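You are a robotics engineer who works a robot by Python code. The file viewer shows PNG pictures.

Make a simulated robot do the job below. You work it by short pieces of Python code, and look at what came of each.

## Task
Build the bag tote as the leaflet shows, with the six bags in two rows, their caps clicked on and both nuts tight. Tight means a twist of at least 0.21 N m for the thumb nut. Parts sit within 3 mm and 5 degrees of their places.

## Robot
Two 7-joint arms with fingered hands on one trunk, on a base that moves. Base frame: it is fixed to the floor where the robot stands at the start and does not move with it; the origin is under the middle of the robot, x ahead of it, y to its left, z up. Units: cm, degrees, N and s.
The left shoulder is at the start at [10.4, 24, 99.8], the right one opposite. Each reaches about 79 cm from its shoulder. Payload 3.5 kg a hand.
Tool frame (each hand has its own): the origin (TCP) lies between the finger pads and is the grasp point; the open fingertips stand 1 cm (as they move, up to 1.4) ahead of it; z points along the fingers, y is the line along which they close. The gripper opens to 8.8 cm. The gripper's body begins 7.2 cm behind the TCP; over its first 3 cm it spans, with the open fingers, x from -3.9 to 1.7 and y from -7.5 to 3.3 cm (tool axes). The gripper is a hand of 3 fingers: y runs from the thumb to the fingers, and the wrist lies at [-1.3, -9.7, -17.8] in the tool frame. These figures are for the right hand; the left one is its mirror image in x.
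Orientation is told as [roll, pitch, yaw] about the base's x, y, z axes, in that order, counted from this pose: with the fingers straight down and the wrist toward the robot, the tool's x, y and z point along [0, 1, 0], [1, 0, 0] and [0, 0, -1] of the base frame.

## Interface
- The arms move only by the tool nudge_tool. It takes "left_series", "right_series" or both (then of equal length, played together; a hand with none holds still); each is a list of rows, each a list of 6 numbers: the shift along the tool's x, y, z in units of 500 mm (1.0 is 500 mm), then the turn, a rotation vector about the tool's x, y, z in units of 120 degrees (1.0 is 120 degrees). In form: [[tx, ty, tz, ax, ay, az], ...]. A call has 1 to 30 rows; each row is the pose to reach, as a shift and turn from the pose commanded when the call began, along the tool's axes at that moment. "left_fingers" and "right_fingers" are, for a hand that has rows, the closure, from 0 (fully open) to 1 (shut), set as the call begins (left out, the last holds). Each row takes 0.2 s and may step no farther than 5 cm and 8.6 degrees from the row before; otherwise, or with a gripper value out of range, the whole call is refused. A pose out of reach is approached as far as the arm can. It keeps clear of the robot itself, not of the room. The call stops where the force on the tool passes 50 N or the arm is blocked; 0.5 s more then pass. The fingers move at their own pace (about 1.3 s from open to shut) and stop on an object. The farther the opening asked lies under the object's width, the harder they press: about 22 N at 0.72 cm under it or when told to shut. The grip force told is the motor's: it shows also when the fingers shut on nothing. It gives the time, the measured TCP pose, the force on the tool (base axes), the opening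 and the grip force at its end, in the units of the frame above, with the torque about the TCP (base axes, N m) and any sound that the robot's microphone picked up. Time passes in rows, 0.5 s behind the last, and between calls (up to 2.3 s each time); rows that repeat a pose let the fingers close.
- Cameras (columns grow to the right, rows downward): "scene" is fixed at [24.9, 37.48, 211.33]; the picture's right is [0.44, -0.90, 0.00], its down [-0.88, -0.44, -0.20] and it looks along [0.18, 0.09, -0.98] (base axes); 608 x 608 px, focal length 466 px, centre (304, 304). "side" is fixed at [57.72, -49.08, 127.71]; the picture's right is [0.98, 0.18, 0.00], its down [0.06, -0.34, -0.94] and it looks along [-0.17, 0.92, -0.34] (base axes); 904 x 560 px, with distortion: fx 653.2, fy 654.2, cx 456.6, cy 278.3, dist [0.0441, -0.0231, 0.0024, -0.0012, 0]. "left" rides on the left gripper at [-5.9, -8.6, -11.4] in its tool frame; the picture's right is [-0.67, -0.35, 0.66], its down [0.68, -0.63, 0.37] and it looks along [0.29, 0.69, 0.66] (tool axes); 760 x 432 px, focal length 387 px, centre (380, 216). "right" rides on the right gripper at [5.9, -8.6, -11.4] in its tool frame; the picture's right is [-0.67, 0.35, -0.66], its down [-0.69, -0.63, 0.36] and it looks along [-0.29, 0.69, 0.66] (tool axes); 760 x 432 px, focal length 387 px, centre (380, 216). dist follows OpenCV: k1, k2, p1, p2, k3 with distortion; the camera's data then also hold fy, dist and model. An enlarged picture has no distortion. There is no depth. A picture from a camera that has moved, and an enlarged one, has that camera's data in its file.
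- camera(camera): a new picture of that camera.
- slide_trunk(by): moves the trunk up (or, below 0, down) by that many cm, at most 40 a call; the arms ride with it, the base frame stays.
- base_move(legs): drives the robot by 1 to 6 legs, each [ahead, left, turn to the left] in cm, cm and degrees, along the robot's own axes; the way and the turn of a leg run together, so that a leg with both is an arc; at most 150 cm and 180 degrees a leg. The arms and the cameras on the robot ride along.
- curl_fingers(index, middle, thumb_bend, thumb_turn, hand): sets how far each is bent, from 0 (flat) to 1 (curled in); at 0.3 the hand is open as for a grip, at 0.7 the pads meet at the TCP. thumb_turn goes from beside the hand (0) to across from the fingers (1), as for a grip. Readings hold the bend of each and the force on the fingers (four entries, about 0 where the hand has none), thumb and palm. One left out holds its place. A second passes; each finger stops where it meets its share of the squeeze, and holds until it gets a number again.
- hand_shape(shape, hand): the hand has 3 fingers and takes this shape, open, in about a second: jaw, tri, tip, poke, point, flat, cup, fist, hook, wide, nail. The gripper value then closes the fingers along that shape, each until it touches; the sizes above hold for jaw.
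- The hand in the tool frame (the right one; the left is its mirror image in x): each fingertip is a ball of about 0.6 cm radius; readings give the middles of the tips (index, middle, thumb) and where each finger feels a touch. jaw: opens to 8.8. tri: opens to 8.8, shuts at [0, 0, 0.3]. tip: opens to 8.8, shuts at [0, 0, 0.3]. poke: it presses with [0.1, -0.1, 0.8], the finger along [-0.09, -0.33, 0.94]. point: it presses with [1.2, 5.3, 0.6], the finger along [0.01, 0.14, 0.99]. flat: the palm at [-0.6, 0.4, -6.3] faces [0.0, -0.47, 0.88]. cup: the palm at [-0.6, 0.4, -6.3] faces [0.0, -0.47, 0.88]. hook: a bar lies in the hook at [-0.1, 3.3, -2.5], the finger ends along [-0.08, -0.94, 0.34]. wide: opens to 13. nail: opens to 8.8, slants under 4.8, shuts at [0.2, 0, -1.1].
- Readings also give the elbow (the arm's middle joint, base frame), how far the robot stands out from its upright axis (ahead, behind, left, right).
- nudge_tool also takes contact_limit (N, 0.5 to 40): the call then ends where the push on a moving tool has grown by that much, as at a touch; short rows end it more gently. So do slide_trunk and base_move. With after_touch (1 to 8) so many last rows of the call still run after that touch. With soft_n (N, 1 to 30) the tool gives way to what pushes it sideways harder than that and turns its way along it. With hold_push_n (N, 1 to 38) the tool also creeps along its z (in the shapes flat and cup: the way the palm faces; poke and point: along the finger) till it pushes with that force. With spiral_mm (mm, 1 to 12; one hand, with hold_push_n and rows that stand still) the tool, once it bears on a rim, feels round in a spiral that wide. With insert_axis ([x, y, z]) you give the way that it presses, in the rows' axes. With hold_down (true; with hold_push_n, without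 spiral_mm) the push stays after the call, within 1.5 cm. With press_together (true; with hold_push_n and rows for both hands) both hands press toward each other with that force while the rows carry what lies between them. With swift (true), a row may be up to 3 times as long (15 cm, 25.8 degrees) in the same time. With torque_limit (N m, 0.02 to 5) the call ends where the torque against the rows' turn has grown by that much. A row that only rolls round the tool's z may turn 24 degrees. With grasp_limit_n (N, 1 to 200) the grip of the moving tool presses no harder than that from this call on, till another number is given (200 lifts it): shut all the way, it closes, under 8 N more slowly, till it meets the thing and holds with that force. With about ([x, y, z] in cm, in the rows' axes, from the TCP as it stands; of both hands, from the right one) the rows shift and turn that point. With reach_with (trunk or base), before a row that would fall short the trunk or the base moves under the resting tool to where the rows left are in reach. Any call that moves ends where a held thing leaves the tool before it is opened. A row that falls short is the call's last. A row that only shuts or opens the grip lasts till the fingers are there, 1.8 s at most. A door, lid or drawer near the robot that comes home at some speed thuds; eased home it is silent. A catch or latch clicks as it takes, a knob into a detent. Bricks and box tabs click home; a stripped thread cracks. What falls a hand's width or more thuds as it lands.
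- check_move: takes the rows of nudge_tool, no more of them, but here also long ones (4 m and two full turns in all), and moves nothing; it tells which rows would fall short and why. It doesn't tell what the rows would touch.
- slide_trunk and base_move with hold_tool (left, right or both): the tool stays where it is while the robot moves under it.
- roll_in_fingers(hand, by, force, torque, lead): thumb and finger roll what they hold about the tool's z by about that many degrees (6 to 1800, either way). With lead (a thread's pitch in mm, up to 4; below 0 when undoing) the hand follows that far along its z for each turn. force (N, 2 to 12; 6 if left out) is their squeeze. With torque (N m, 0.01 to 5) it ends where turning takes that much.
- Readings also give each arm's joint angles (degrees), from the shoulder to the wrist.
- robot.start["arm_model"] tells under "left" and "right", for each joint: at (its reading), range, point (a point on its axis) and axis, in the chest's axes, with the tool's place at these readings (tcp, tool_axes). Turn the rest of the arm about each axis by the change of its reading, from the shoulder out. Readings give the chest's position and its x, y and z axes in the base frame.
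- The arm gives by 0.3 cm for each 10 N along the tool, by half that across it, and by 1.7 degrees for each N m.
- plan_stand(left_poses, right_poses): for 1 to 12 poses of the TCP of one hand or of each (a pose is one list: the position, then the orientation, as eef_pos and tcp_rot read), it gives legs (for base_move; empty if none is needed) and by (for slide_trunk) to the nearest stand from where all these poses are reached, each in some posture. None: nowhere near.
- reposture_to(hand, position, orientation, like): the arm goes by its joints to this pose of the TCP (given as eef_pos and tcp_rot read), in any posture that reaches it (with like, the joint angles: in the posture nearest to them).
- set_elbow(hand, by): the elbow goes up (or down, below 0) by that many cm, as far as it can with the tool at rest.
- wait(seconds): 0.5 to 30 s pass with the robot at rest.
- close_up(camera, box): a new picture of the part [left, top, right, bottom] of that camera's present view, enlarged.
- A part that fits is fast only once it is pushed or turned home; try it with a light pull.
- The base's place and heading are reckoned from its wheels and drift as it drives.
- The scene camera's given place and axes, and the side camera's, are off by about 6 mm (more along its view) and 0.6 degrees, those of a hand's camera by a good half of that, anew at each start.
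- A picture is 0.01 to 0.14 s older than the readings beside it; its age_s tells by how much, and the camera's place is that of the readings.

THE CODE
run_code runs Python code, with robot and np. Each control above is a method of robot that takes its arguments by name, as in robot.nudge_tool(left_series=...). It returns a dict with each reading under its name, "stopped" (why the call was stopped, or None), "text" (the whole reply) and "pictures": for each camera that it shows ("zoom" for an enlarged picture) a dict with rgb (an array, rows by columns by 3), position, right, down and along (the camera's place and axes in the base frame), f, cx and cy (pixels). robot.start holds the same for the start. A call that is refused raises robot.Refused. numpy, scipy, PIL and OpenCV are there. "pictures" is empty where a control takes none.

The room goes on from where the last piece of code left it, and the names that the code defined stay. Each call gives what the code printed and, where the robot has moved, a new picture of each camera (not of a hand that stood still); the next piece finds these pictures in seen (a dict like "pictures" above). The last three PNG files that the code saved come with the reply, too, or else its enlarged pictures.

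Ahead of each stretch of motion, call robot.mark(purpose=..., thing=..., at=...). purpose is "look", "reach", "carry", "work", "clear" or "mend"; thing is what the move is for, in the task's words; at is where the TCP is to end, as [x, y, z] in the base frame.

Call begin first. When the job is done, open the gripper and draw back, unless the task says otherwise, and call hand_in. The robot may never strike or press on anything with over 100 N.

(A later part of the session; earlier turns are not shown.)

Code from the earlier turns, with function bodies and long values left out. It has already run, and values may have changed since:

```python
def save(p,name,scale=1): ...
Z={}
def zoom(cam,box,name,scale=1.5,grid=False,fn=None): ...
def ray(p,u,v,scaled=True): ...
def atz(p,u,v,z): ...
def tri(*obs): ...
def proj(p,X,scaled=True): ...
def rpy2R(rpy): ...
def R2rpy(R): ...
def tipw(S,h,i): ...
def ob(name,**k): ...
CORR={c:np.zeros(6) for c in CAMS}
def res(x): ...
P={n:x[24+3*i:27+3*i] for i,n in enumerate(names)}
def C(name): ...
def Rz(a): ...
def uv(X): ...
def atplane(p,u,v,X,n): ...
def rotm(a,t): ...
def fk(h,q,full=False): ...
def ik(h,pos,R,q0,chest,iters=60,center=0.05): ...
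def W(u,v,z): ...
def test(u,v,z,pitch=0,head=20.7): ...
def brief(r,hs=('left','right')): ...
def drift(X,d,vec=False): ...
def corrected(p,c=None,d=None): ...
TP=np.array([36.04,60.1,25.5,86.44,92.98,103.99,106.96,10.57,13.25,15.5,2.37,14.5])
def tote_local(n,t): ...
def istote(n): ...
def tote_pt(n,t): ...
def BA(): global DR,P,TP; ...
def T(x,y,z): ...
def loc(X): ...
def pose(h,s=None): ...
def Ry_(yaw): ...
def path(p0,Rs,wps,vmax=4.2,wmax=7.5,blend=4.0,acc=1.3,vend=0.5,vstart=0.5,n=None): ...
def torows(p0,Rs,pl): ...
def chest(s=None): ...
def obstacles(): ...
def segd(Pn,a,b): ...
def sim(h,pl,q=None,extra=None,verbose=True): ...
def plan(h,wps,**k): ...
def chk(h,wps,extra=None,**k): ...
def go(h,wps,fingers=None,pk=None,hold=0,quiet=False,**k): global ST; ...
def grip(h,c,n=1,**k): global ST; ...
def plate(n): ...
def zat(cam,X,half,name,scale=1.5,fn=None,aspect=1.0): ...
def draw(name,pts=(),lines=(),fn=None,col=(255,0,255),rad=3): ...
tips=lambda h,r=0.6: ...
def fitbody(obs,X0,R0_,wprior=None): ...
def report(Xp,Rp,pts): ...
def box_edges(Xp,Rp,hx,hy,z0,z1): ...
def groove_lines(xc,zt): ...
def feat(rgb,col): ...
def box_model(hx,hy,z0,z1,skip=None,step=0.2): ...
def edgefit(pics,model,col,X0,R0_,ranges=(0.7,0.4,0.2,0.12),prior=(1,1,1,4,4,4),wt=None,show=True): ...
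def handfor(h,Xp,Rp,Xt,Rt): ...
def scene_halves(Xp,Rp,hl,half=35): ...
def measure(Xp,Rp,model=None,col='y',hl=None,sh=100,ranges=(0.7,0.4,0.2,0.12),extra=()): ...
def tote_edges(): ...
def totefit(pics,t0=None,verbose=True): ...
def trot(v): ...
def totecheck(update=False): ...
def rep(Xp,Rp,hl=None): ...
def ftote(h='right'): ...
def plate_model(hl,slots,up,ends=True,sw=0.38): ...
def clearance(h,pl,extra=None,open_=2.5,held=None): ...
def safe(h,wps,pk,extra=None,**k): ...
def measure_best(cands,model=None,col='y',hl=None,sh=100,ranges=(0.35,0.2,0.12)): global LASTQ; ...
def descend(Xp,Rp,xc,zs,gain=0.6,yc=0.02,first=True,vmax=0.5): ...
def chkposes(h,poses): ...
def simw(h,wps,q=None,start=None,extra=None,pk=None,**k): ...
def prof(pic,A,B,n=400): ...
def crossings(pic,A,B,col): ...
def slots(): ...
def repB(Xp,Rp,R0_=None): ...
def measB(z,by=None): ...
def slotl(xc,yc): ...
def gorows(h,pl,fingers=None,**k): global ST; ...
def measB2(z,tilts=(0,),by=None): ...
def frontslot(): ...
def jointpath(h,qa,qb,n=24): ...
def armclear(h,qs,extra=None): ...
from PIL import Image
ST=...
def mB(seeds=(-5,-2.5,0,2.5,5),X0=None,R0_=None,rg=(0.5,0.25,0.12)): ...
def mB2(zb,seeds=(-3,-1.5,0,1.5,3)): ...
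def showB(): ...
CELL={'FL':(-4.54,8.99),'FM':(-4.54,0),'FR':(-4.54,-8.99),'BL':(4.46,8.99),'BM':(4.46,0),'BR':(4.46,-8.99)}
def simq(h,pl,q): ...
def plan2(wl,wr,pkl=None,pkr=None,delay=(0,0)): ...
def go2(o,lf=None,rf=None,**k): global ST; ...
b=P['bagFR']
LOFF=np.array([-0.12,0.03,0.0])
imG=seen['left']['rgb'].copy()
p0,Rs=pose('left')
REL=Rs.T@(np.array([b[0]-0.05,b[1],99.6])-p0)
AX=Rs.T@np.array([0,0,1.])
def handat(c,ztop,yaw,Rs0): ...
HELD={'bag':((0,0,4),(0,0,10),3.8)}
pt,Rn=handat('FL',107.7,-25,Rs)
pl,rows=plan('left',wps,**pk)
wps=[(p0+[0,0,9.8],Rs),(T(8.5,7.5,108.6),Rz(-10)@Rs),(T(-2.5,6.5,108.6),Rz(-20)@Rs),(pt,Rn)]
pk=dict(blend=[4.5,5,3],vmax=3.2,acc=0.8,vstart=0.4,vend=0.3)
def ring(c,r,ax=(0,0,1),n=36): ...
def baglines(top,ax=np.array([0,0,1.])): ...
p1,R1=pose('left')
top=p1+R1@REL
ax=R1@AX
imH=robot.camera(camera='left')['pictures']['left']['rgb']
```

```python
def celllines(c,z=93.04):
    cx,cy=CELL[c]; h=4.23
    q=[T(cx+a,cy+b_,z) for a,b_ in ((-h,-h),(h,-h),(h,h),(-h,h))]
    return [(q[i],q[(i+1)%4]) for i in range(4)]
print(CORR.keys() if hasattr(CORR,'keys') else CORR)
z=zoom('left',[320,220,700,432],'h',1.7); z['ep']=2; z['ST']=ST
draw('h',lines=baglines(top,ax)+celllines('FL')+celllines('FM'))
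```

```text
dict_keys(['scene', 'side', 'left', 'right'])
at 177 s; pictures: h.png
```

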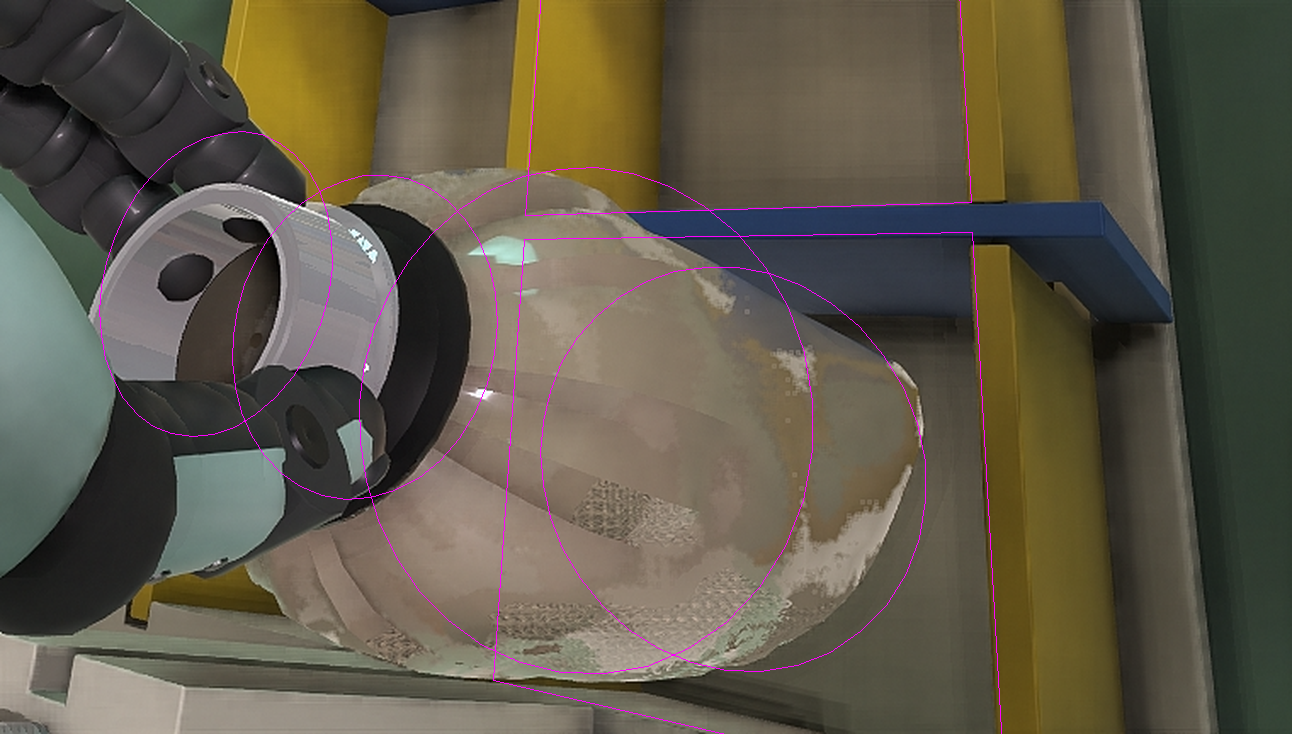

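```python
p1,R1=pose('left')
d=Rz(TP[2])@np.array([0.17,-0.08,0])
tg=np.r_[p1[:2]+d[:2],99.3]
robot.mark(purpose='carry',thing='bag',at=[float(v) for v in tg])
go('left',[(p1+d+[0,0,-0.5],R1),(tg,R1)],pk=dict(vmax=1.0,blend=0.2,vend=0.2),contact_limit=3.0)
p1,R1=pose('left'); top=p1+R1@REL; ax=R1@AX; print('top',loc(top),'bottom',loc(top-13.8*ax))
top0=T(*CELL['FL'],100.3)
zat('side',top0+[0,0,-5],70,'s',1.2); draw('s',lines=baglines(top0))
zat('scene',top0+[0,0,-5],40,'c',1.3); draw('c',lines=baglines(top0))
```

```text
stopped: None | clock 180.0
left [28.14, 66.2, 99.55] [-0.4, -0.3, -24.9] F [-0.1, 0.0, -2.0] T [0.0, -0.01, 0.02] w 1.91 g 9.0 q [35.3, 63.9, -31.8, 134.2, 86.1, -81.2, 43.5] el [-2.45, 89.11, 111.23]
  >> left joints allow a turn about the tool's z of: [280.0, -70.0]
top [ -4.43   8.89 100.33] bottom [-4.46  8.8  86.53]
at 180 s; pictures: scene, left, side, s.png, c.png
```

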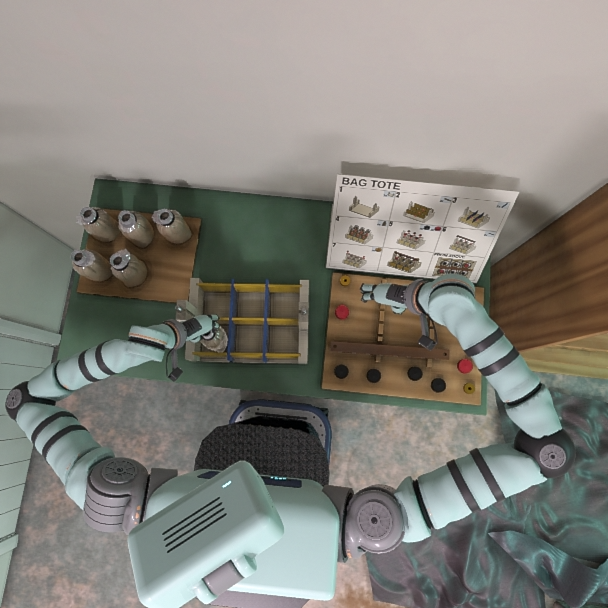

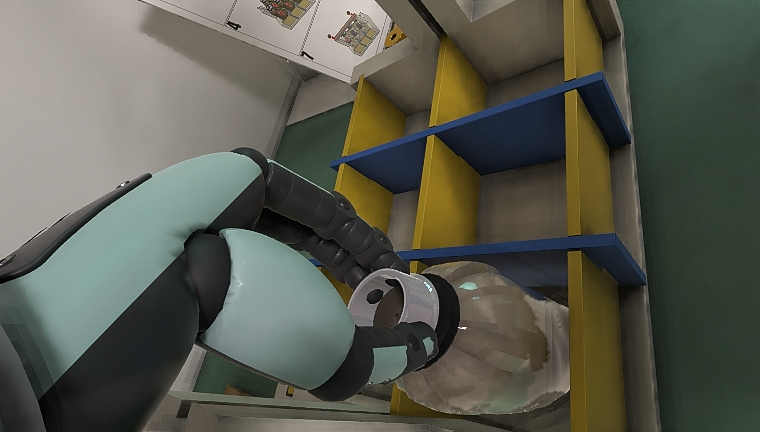

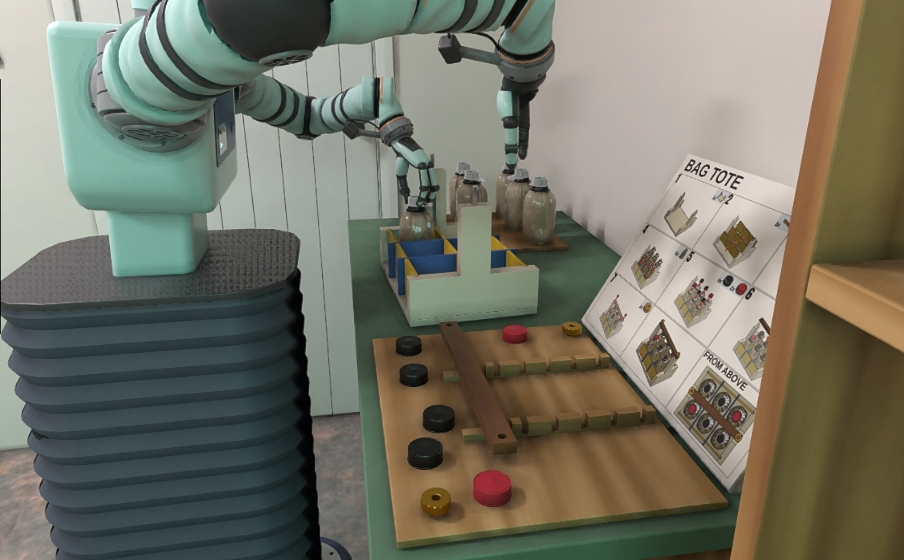

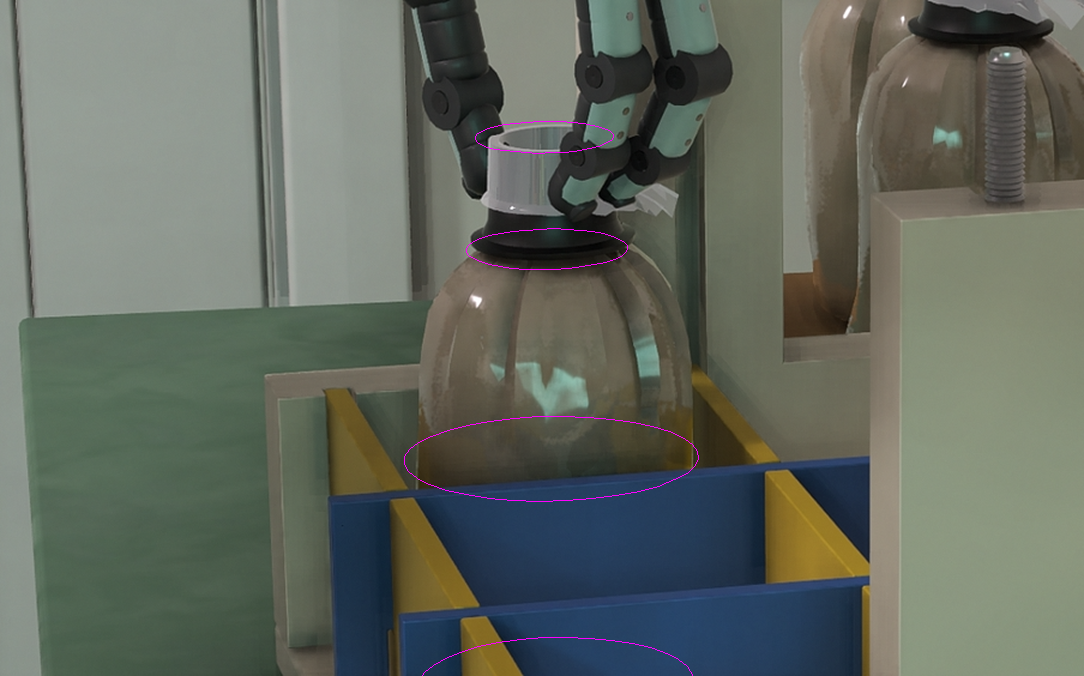

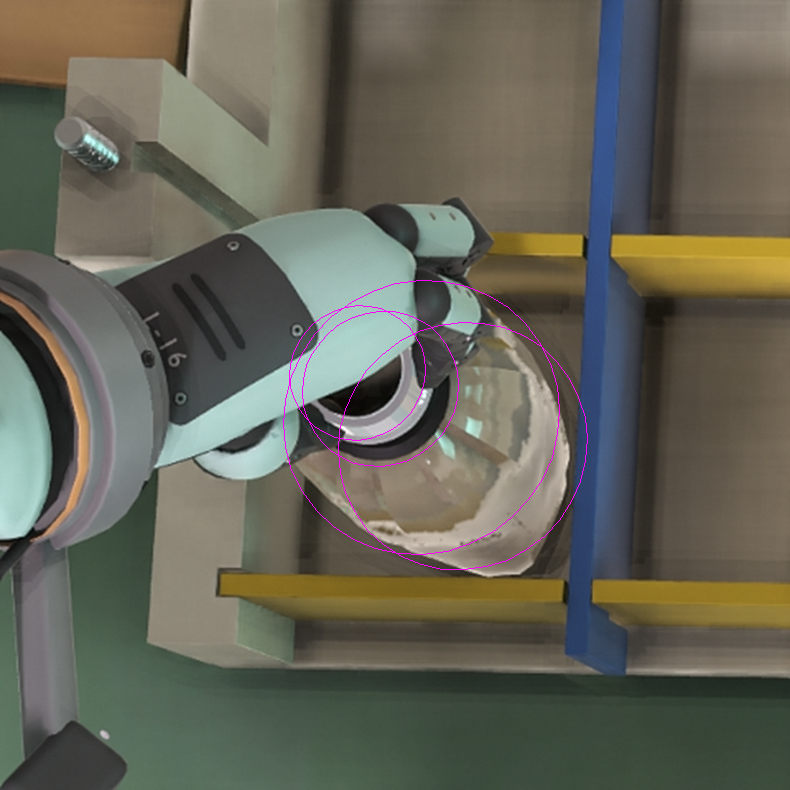

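```python
p1,R1=pose('left')
d=Rz(TP[2])@np.array([-0.05,0.0,0])
robot.mark(purpose='carry',thing='bag',at=[float(v) for v in p1+[0,0,-0.4]])
gorows('left',[(p1+d+[0,0,z],R1) for z in (-0.15,-0.3,-0.45,-0.6)],contact_limit=2.2); brief(ST,('left',))
robot.mark(purpose='clear',thing='bag',at=[float(v) for v in pose('left')[0]])
grip('left',0.38)
zat('side',top0+[0,0,-5],70,'s',1.2); draw('s',lines=baglines(top0))
zat('scene',top0+[0,0,-5],40,'c',1.3); draw('c',lines=baglines(top0))
z=zoom('left',[320,220,700,432],'h',1.7); z['ep']=2; z['ST']=ST
draw('h',lines=baglines(top0)+celllines('FL')+celllines('FM'))
```

```text
stopped: stopped in row 3 (left hand): the force on the tool changed by as much as was asked; the commanded pose now lies on the row's line, as far along as the tool got | clock 181.0
left [28.18, 66.05, 99.46] [-0.4, -0.3, -24.9] F [-0.4, -0.5, -1.6] T [0.03, 0.02, 0.02] w 1.84 g 8.7 q [35.3, 64.0, -31.9, 134.1, 86.0, -81.0, 43.3] el [-2.45, 89.11, 111.23]
  >> left joints allow a turn about the tool's z of: [280.0, -70.0] | stopped in row 3 (left hand): the force on the tool changed by as much as was asked; the commanded pose now lies on the row's line, as far along as the tool got
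stopped: None | clock 182.5
left [28.2, 66.03, 99.42] [-0.4, -0.3, -24.9] F [0.4, 0.2, -0.3] T [0.0, -0.01, -0.02] w 5.5 g 0.1 q [35.3, 63.9, -31.9, 134.1, 85.9, -81.0, 43.3] el [-2.39, 89.07, 111.42]
  >> left joints allow a turn about the tool's z of: [280.0, -70.0]
tips [[-0.59, 3.3, 0.26], [0.87, 3.29, 0.32], [-0.03, -3.41, 0.33]] ff [0.1, 0.0, 0.1, 0.0, 0.0, 0.0]
at 183 s; pictures: scene, left, side, s.png, c.png, h.png
```

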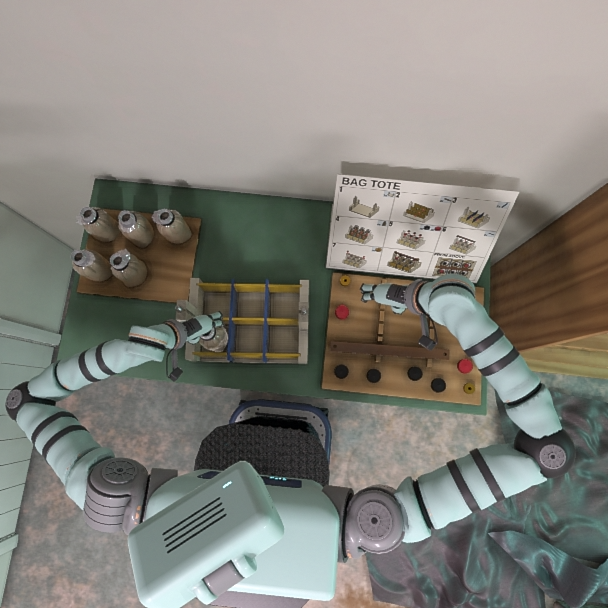

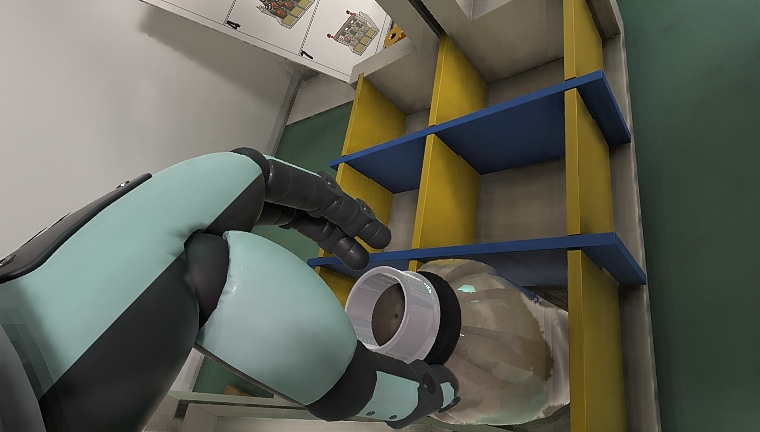

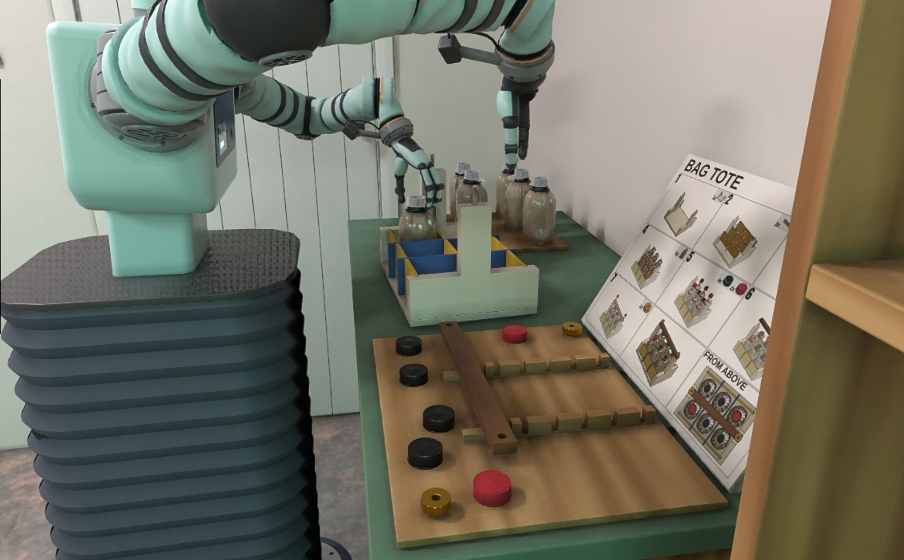

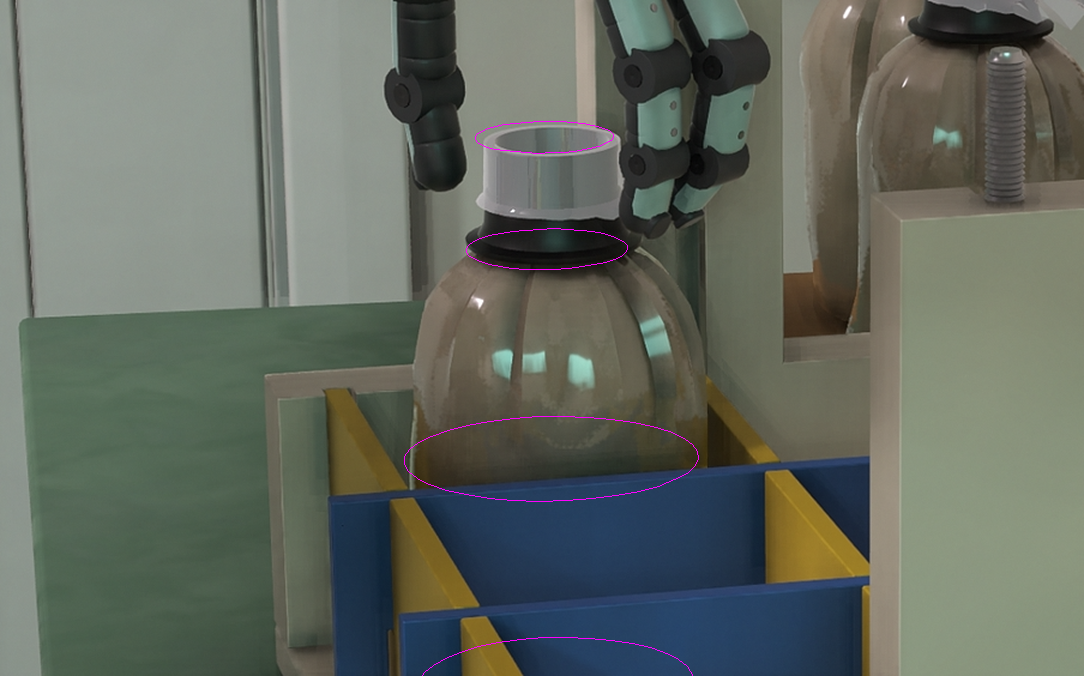

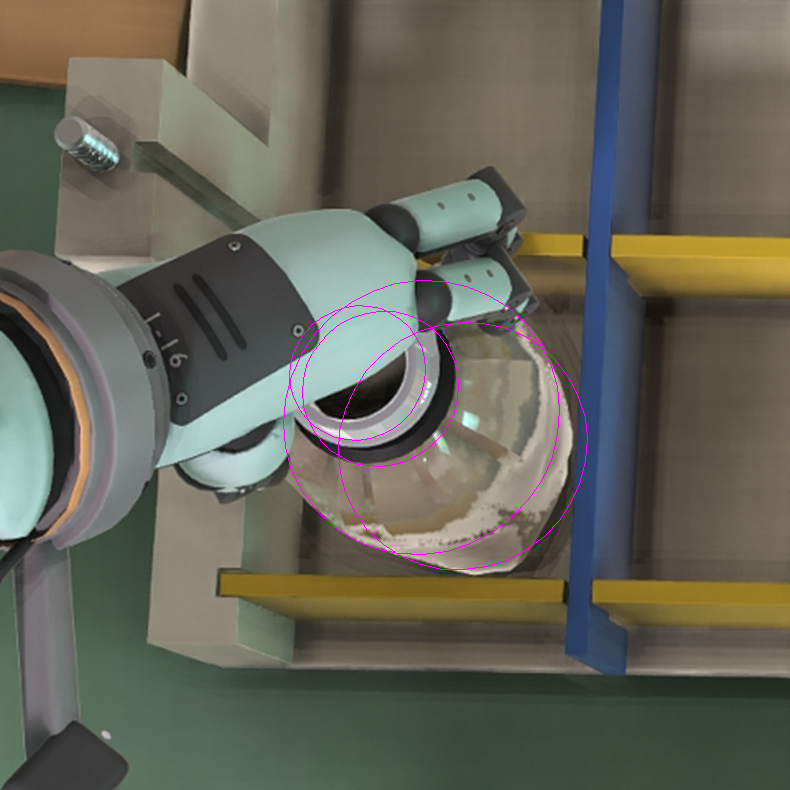

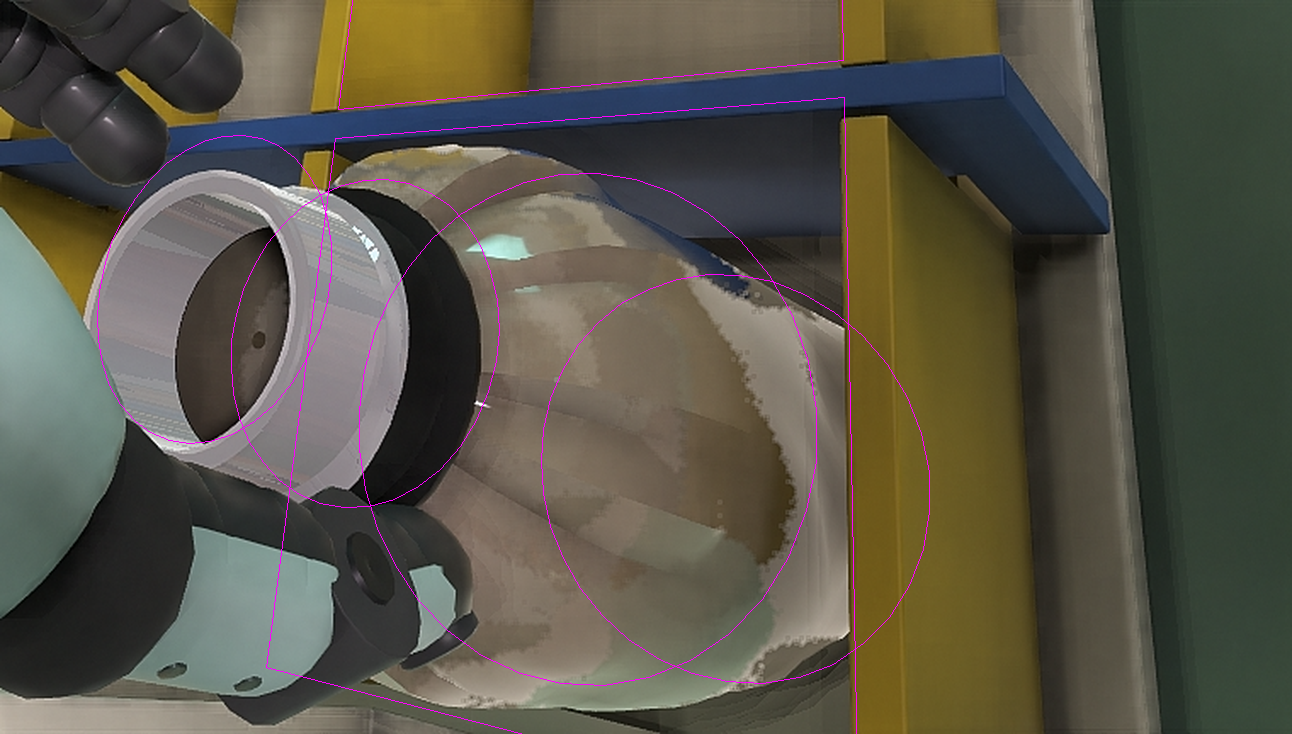

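```python
GO=np.array([0.35,-0.17,0]); REL=np.array([0.40,-0.2,-0.78]); AX=np.array([0,0,-1.])
def bagobs(cells):
    O={}
    for c in cells:
        cx,cy=CELL[c]
        O['bag'+c]=np.array([T(cx+r*np.cos(a),cy+r*np.sin(a),z) for z,r in ((94,3.7),(96,3.2),(97.6,2.1),(100.3,1.7)) for a in np.linspace(0,6.28,12)])
    return O
p0,Rs=pose('left'); b=P['bagFM']; Rg=Ry_(0); g=b+[0,0,-0.7]-Rg@GO-LOFF*0.5
wps=[(p0+[0,0,12],Rs),(g+[0,0,10],Rg),(g,Rg)]
pk=dict(blend=[6,6],vend=0.3)
safe('left',wps,pk,open_=5.5)
pl,_=plan('left',wps,**pk); q=sim('left',pl,verbose=False)
for yaw in (0,10,21):
    Rn=Ry_(yaw); pt=T(*CELL['FR'],107.7)-Rn@REL
    w2=[(g+[0,0,9.8],Rg),(T(10,11,108.6),Rg),(T(-3,-5,108.6),Rn),(pt,Rn),(pt+[0,0,-7.4],Rn)]
    print(yaw); simw('left',w2,q=q,start=(g,Rg),extra=bagobs(['FL']),pk=dict(blend=[4.5,6,3,0.1]),held=HELD,open_=5.0)
```

```text
16 rows
sim q [ 35.  68. -21.  86.  98. -72.  11.] margin 10 err 0.0 elbow uv [ 28.  85. 114.] {('palm', 'postL'): np.float64(3.5)}
hand clearance {('fi', 'postL'): 3.3}
0
sim q [  76.   35.  -72.  122.   74. -103.  112.] margin 18 err 0.0 elbow uv [ 45.  67. 117.] {('palm', 'postR'): np.float64(1.5)}
hand clearance {('fi', 'postR'): 1.2, ('fi2', 'postR'): 1.0, ('bag', 'postL'): 3.2, ('bag', 'postR'): 0.5}
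10
sim q [  82.   33.  -77.  121.   78. -108.  128.] margin 18 err 0.0 elbow uv [ 46.  65. 119.] {('palm', 'postR'): np.float64(1.8)}
hand clearance {('fi', 'postR'): 1.8, ('fi2', 'postR'): 1.6, ('bag', 'postL'): 3.2, ('bag', 'postR'): 0.5}
21
sim q [  90.   31.  -84.  119.   85. -111.  145.] margin 19 err 0.0 elbow uv [ 46.  63. 123.] {('palm', 'postR'): np.float64(2.0)}
hand clearance {('fi', 'postR'): 2.4, ('fi2', 'postR'): 2.2, ('bag', 'postL'): 3.2, ('bag', 'postR'): 0.5}
at 183 s; pictures: none, as the robot has not moved
```

```python
robot.mark(purpose='reach',thing='bag',at=[float(v) for v in g])
go('left',wps,pk=pk)
def neckview(top,hand=True,half=(45,28),pre=''):
    L=ring(top,1.65)+ring(top-[0,0,2.65],2.08)
    zat('side',top+[0,0,-1.5],half[0],'s',1.0); draw('s',lines=L,fn=False or 's')
    zat('scene',top+[0,0,-1.5],half[1],'c',1.0); draw('c',lines=L)
    a=Image.open('s.png'); c_=Image.open('c.png').resize((560,560))
    im=Image.new('RGB',(a.width+560,max(a.height,560))); im.paste(a,(0,0)); im.paste(c_,(a.width,0)); im.save(pre+'sc.png')
    import os; os.remove('s.png'); os.remove('c.png')
neckview(top0,pre='FL')
ST=robot.nudge_tool(left_series=[[0]*6],left_fingers=1.0,grasp_limit_n=9); brief(ST,('left',)); print(ST['left_fingertips'])
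neckview(b,pre='g')
```

```text
stopped: None | clock 186.1
left [33.79, 95.21, 98.95] [0.4, -0.1, -0.1] F [0.0, 0.1, -0.2] T [0.02, -0.02, 0.0] w 5.53 g 0.1 q [34.0, 67.7, -19.0, 86.2, 97.1, -73.2, 11.4] el [-4.02, 89.9, 113.53]
  >> left joints allow a turn about the tool's z of: [80.0, -110.0]
stopped: None | clock 187.6
left [33.87, 95.2, 98.96] [0.3, -0.3, -0.2] F [0.2, 0.3, 1.4] T [-0.02, -0.05, -0.02] w 2.8 g 0.1 q [33.9, 67.8, -19.0, 86.5, 96.9, -73.1, 11.5] el [-4.02, 89.9, 113.53]
  >> left joints allow a turn about the tool's z of: [80.0, -110.0]
[[-0.46, 1.32, 0.35], [0.92, 1.79, 0.42], [-0.03, -2.77, 0.27]]
at 188 s; pictures: scene, left, side, FLsc.png, gsc.png
```

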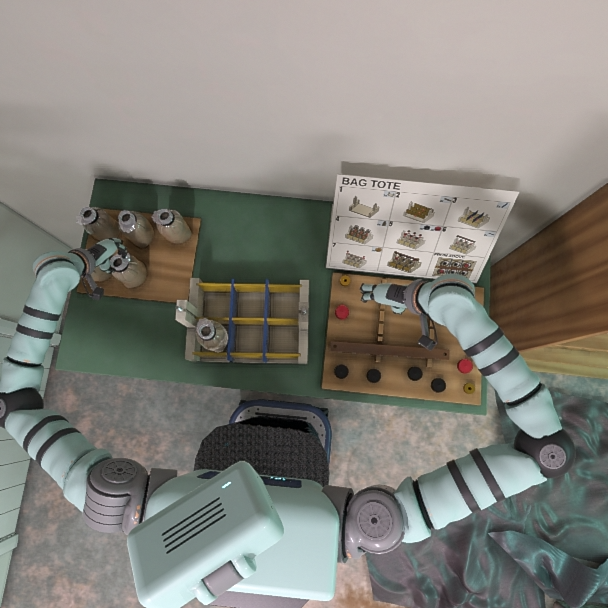

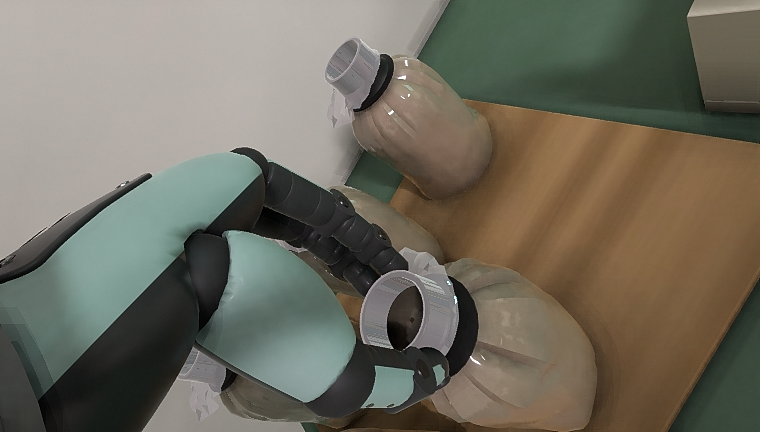

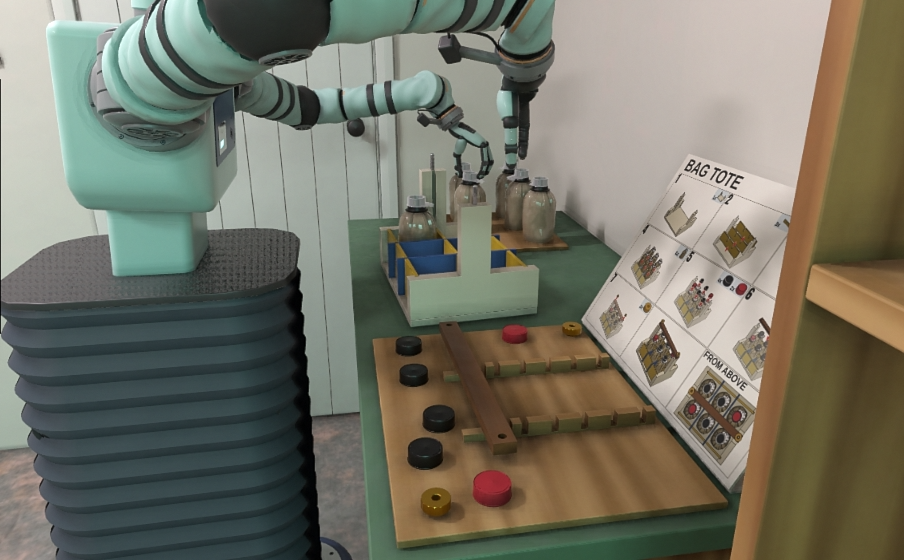

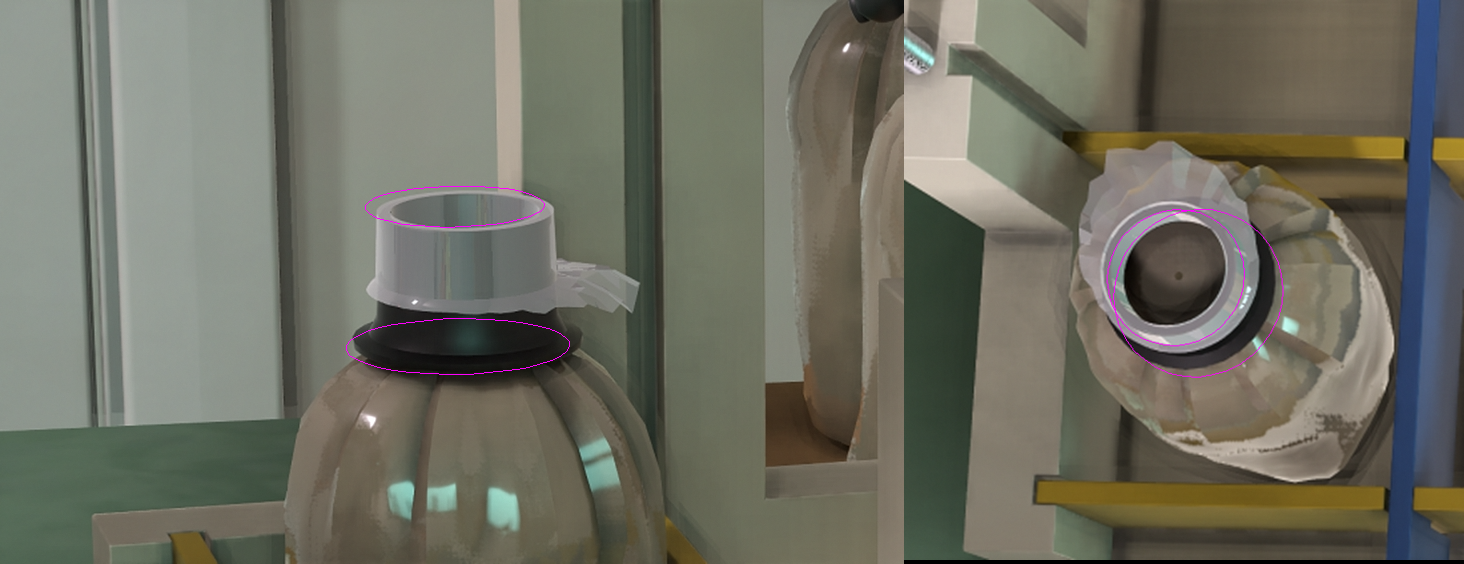

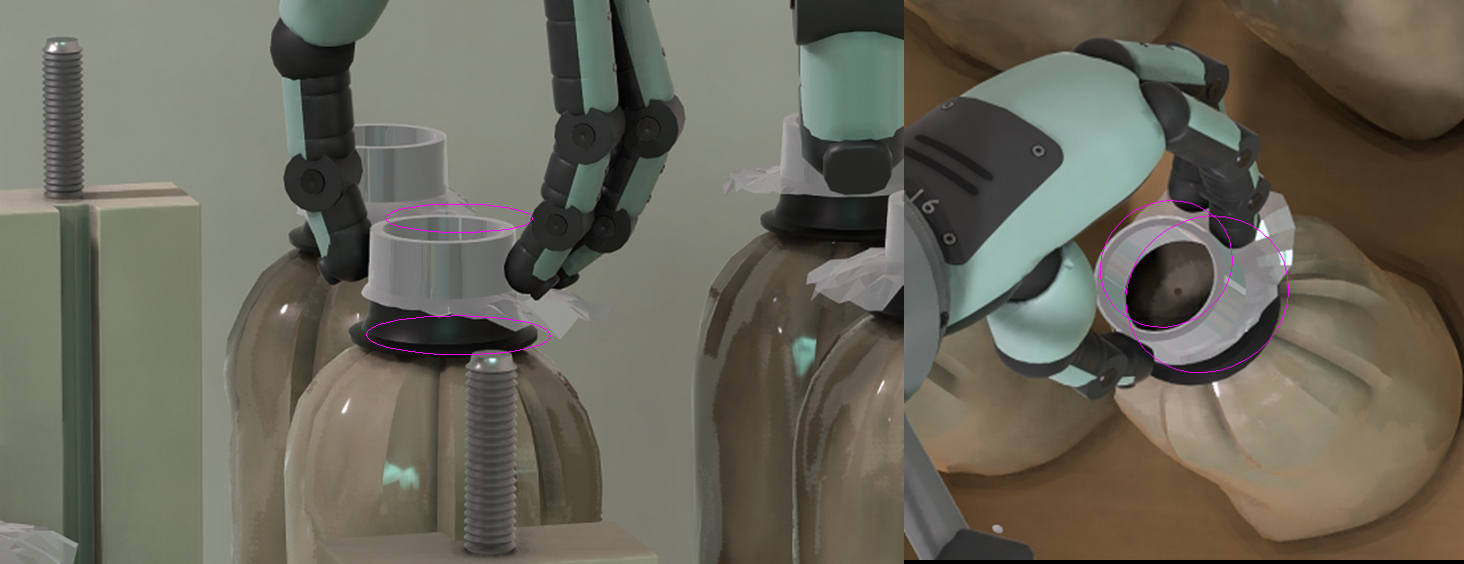

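```python
ST=robot.nudge_tool(left_series=[[0]*6]*2); brief(ST,('left',)); print(ST['left_fingertips'],ST['left_finger forces'],ST.get('left_touch'),ST['left_bend'])
neckview(b,pre='g')
```

```text
stopped: None | clock 188.5
left [33.85, 95.17, 98.99] [0.3, -0.2, -0.2] F [1.5, -0.3, 2.2] T [-0.05, -0.08, -0.01] w 1.94 g 9.3 q [34.0, 67.8, -19.0, 86.5, 97.0, -73.1, 11.6] el [-4.02, 89.9, 113.53]
  >> left joints allow a turn about the tool's z of: [80.0, -110.0]
[[-0.44, 0.97, 0.37], [0.91, 0.98, 0.34], [0.03, -2.61, 0.3]] [8.7, 1.9, 0.0, 0.0, 7.3, 0.0] [[-0.48, 0.86, 0.61], [0.69, 0.61, 0.43], [0.13, -2.17, 0.24]] [0.66, 0.66, 0.55, 1.0]
at 188 s; pictures: scene, left, side, gsc.png
```

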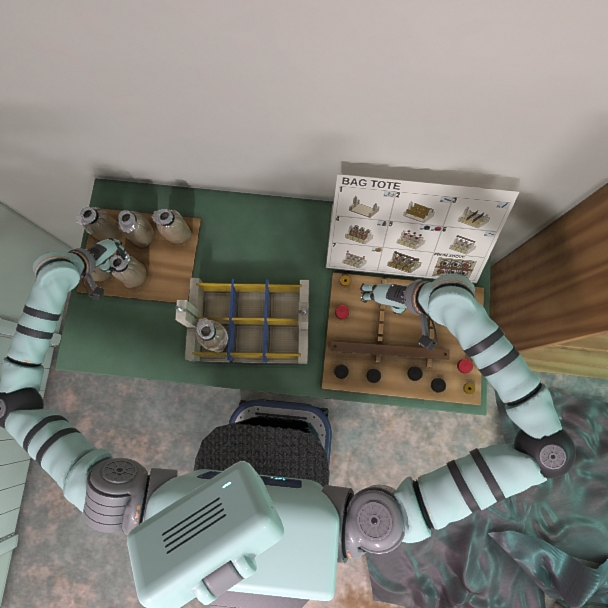

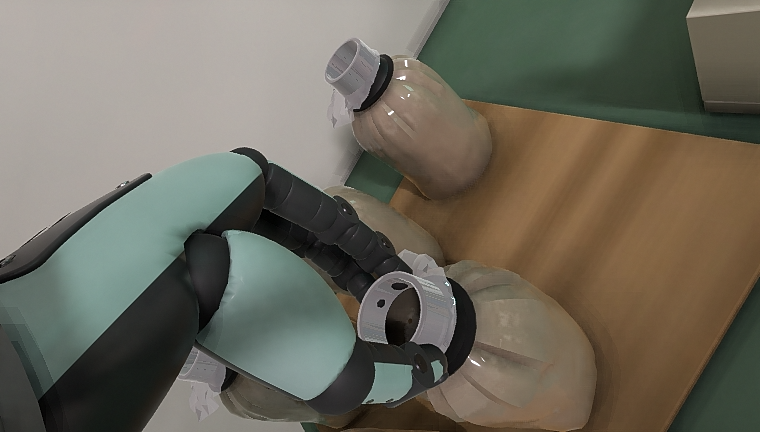

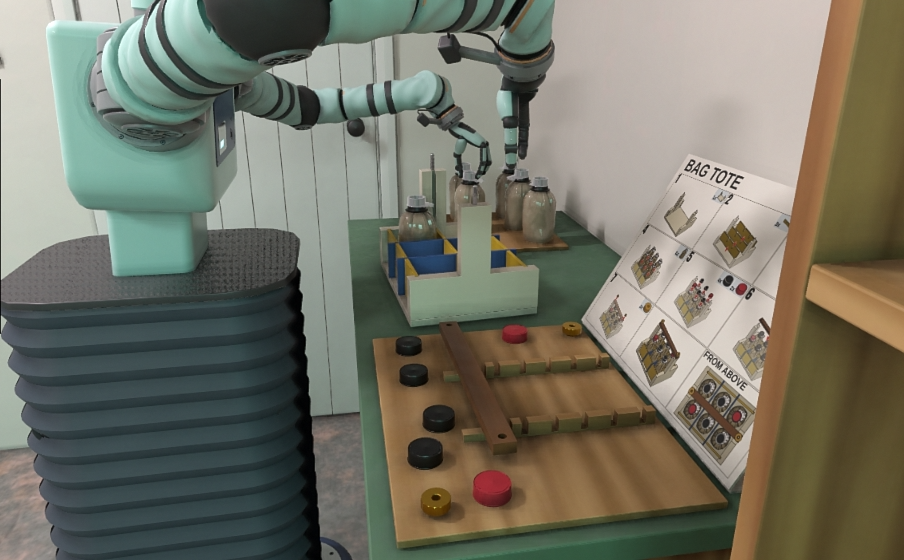

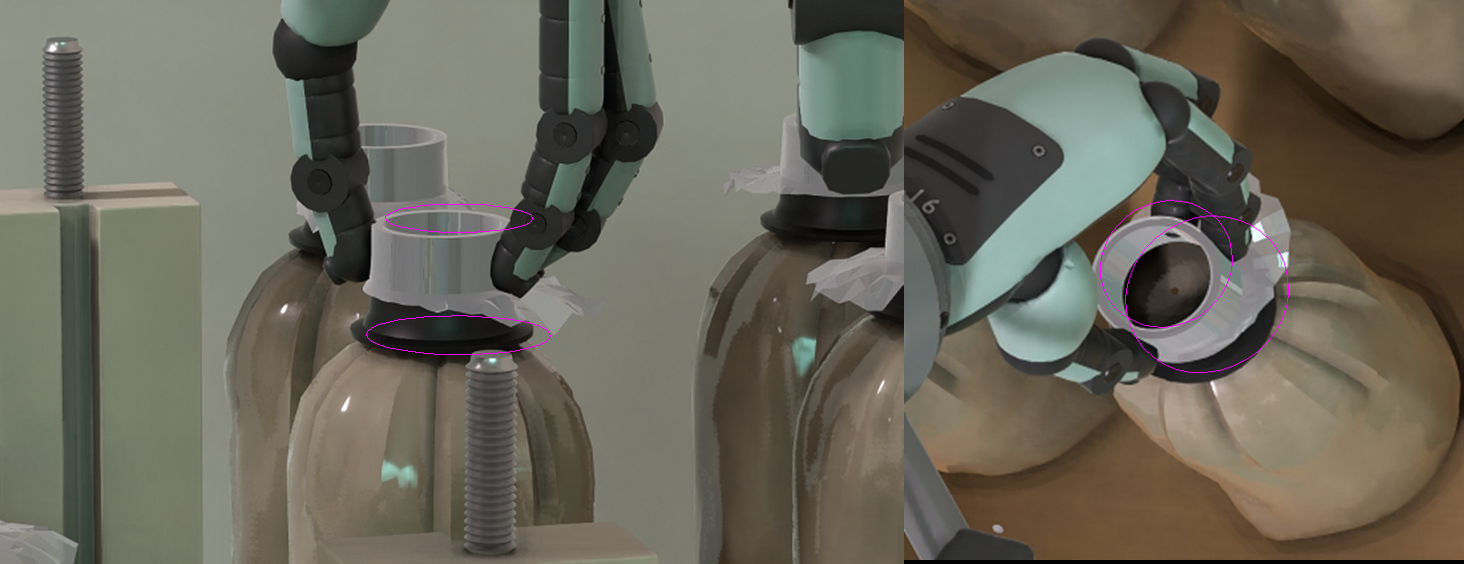

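```python
Z['bagsT']['ep']=2
draw('bagsT',lines=sum([ring(P[k],1.65) for k in P if k.startswith('bag')],[]))
zoom('scene',[60,185,210,315],'bagsT2',1.5); Z['bagsT2']['ep']=2
draw('bagsT2',lines=sum([ring(P[k],1.65) for k in P if k.startswith('bag')],[]))
```

```text
at 188 s; pictures: bagsT.png, bagsT2.png
```

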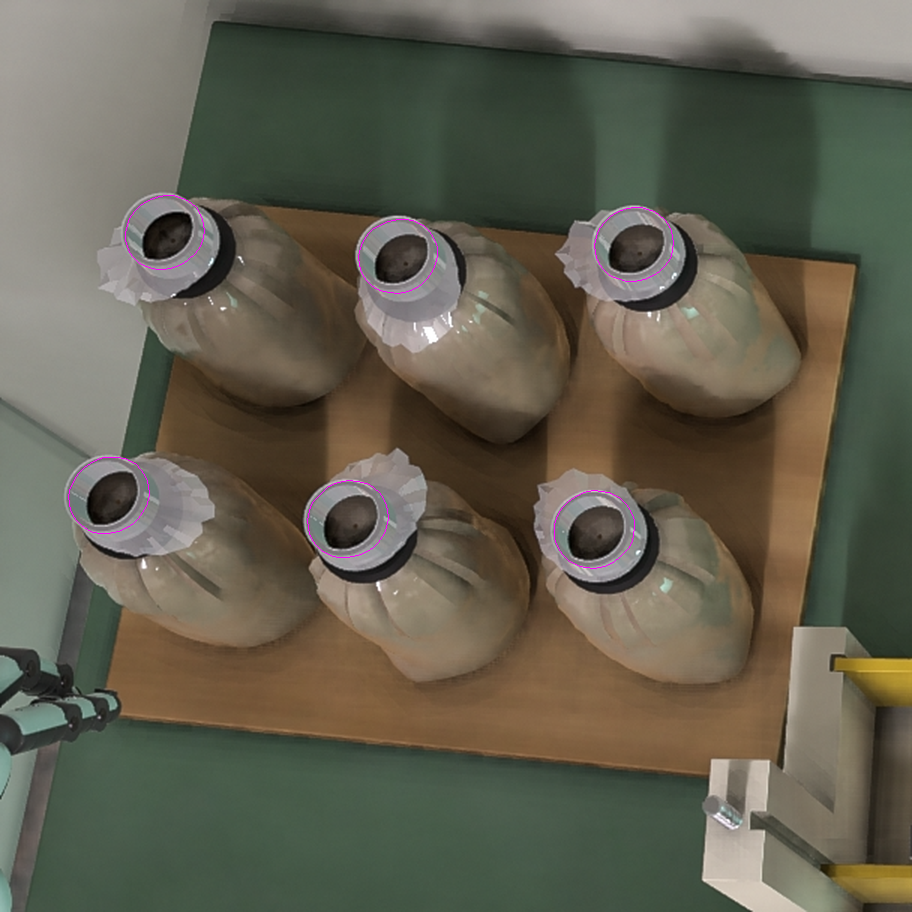

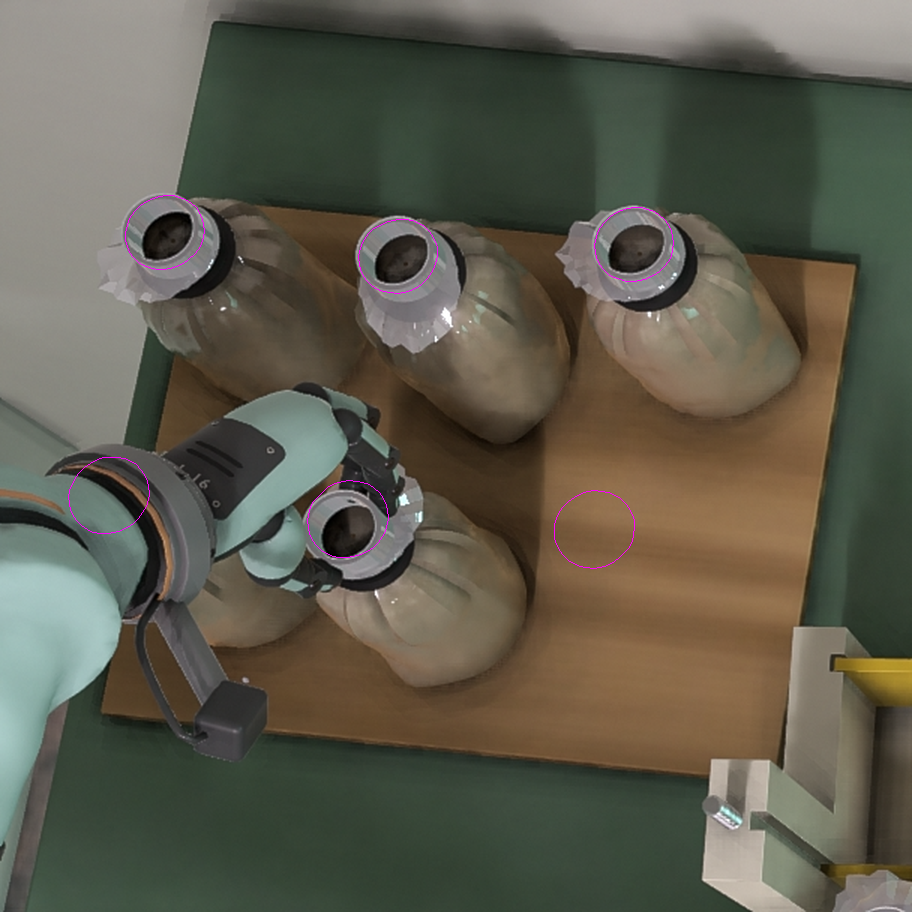

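```python
p0,Rs=pose('left')
RELb=np.array([0.3,-0.4,-0.7])
Rn=Ry_(10); pt=T(*CELL['FR'],107.7)-Rn@RELb
wps=[(p0+[0,0,9.8],Rs),(T(10,11,108.6),Rs),(T(-3,-4.5,108.6),Rn),(pt,Rn)]
pk=dict(blend=[4.5,6,3],vmax=3.8,acc=0.8,vstart=0.4,vend=0.3)
robot.mark(purpose='carry',thing='bag',at=[float(v) for v in pt])
go('left',wps,pk=pk); print(ST['left_fingertips'])
def bagview(c,ztop,hb=[300,190,720,432]):
    top=T(*CELL[c],ztop); L=ring(top,1.65)+ring(top-[0,0,2.65],2.08)+ring(top-[0,0,8],3.6)+ring(top-[0,0,13.3],3.4)
    zat('side',top+[0,0,-7],75,'s',1.2); draw('s',lines=L)
    zat('scene',top+[0,0,-7],40,'c',1.2); draw('c',lines=L)
    z=zoom('left',hb,'h',1.4); z['ep']=2; z['ST']=ST; draw('h',lines=L+celllines(c))
bagview('FR',pose('left')[0][2]+0.7)
```

```text
stopped: None | clock 193.6
left [36.45, 49.92, 106.73] [0.0, 0.1, 10.1] F [-0.7, 0.2, -2.7] T [-0.01, -0.01, -0.04] w 1.8 g 8.7 q [85.2, 33.7, -65.2, 122.1, 93.7, -120.4, 129.6] el [20.04, 77.4, 121.73]
  >> left joints allow a turn about the tool's z of: [150.0, -60.0]
[[-0.56, 0.9, 0.41], [0.91, 0.98, 0.34], [-0.02, -2.4, 0.15]]
at 194 s; pictures: scene, left, side, s.png, c.png, h.png
```

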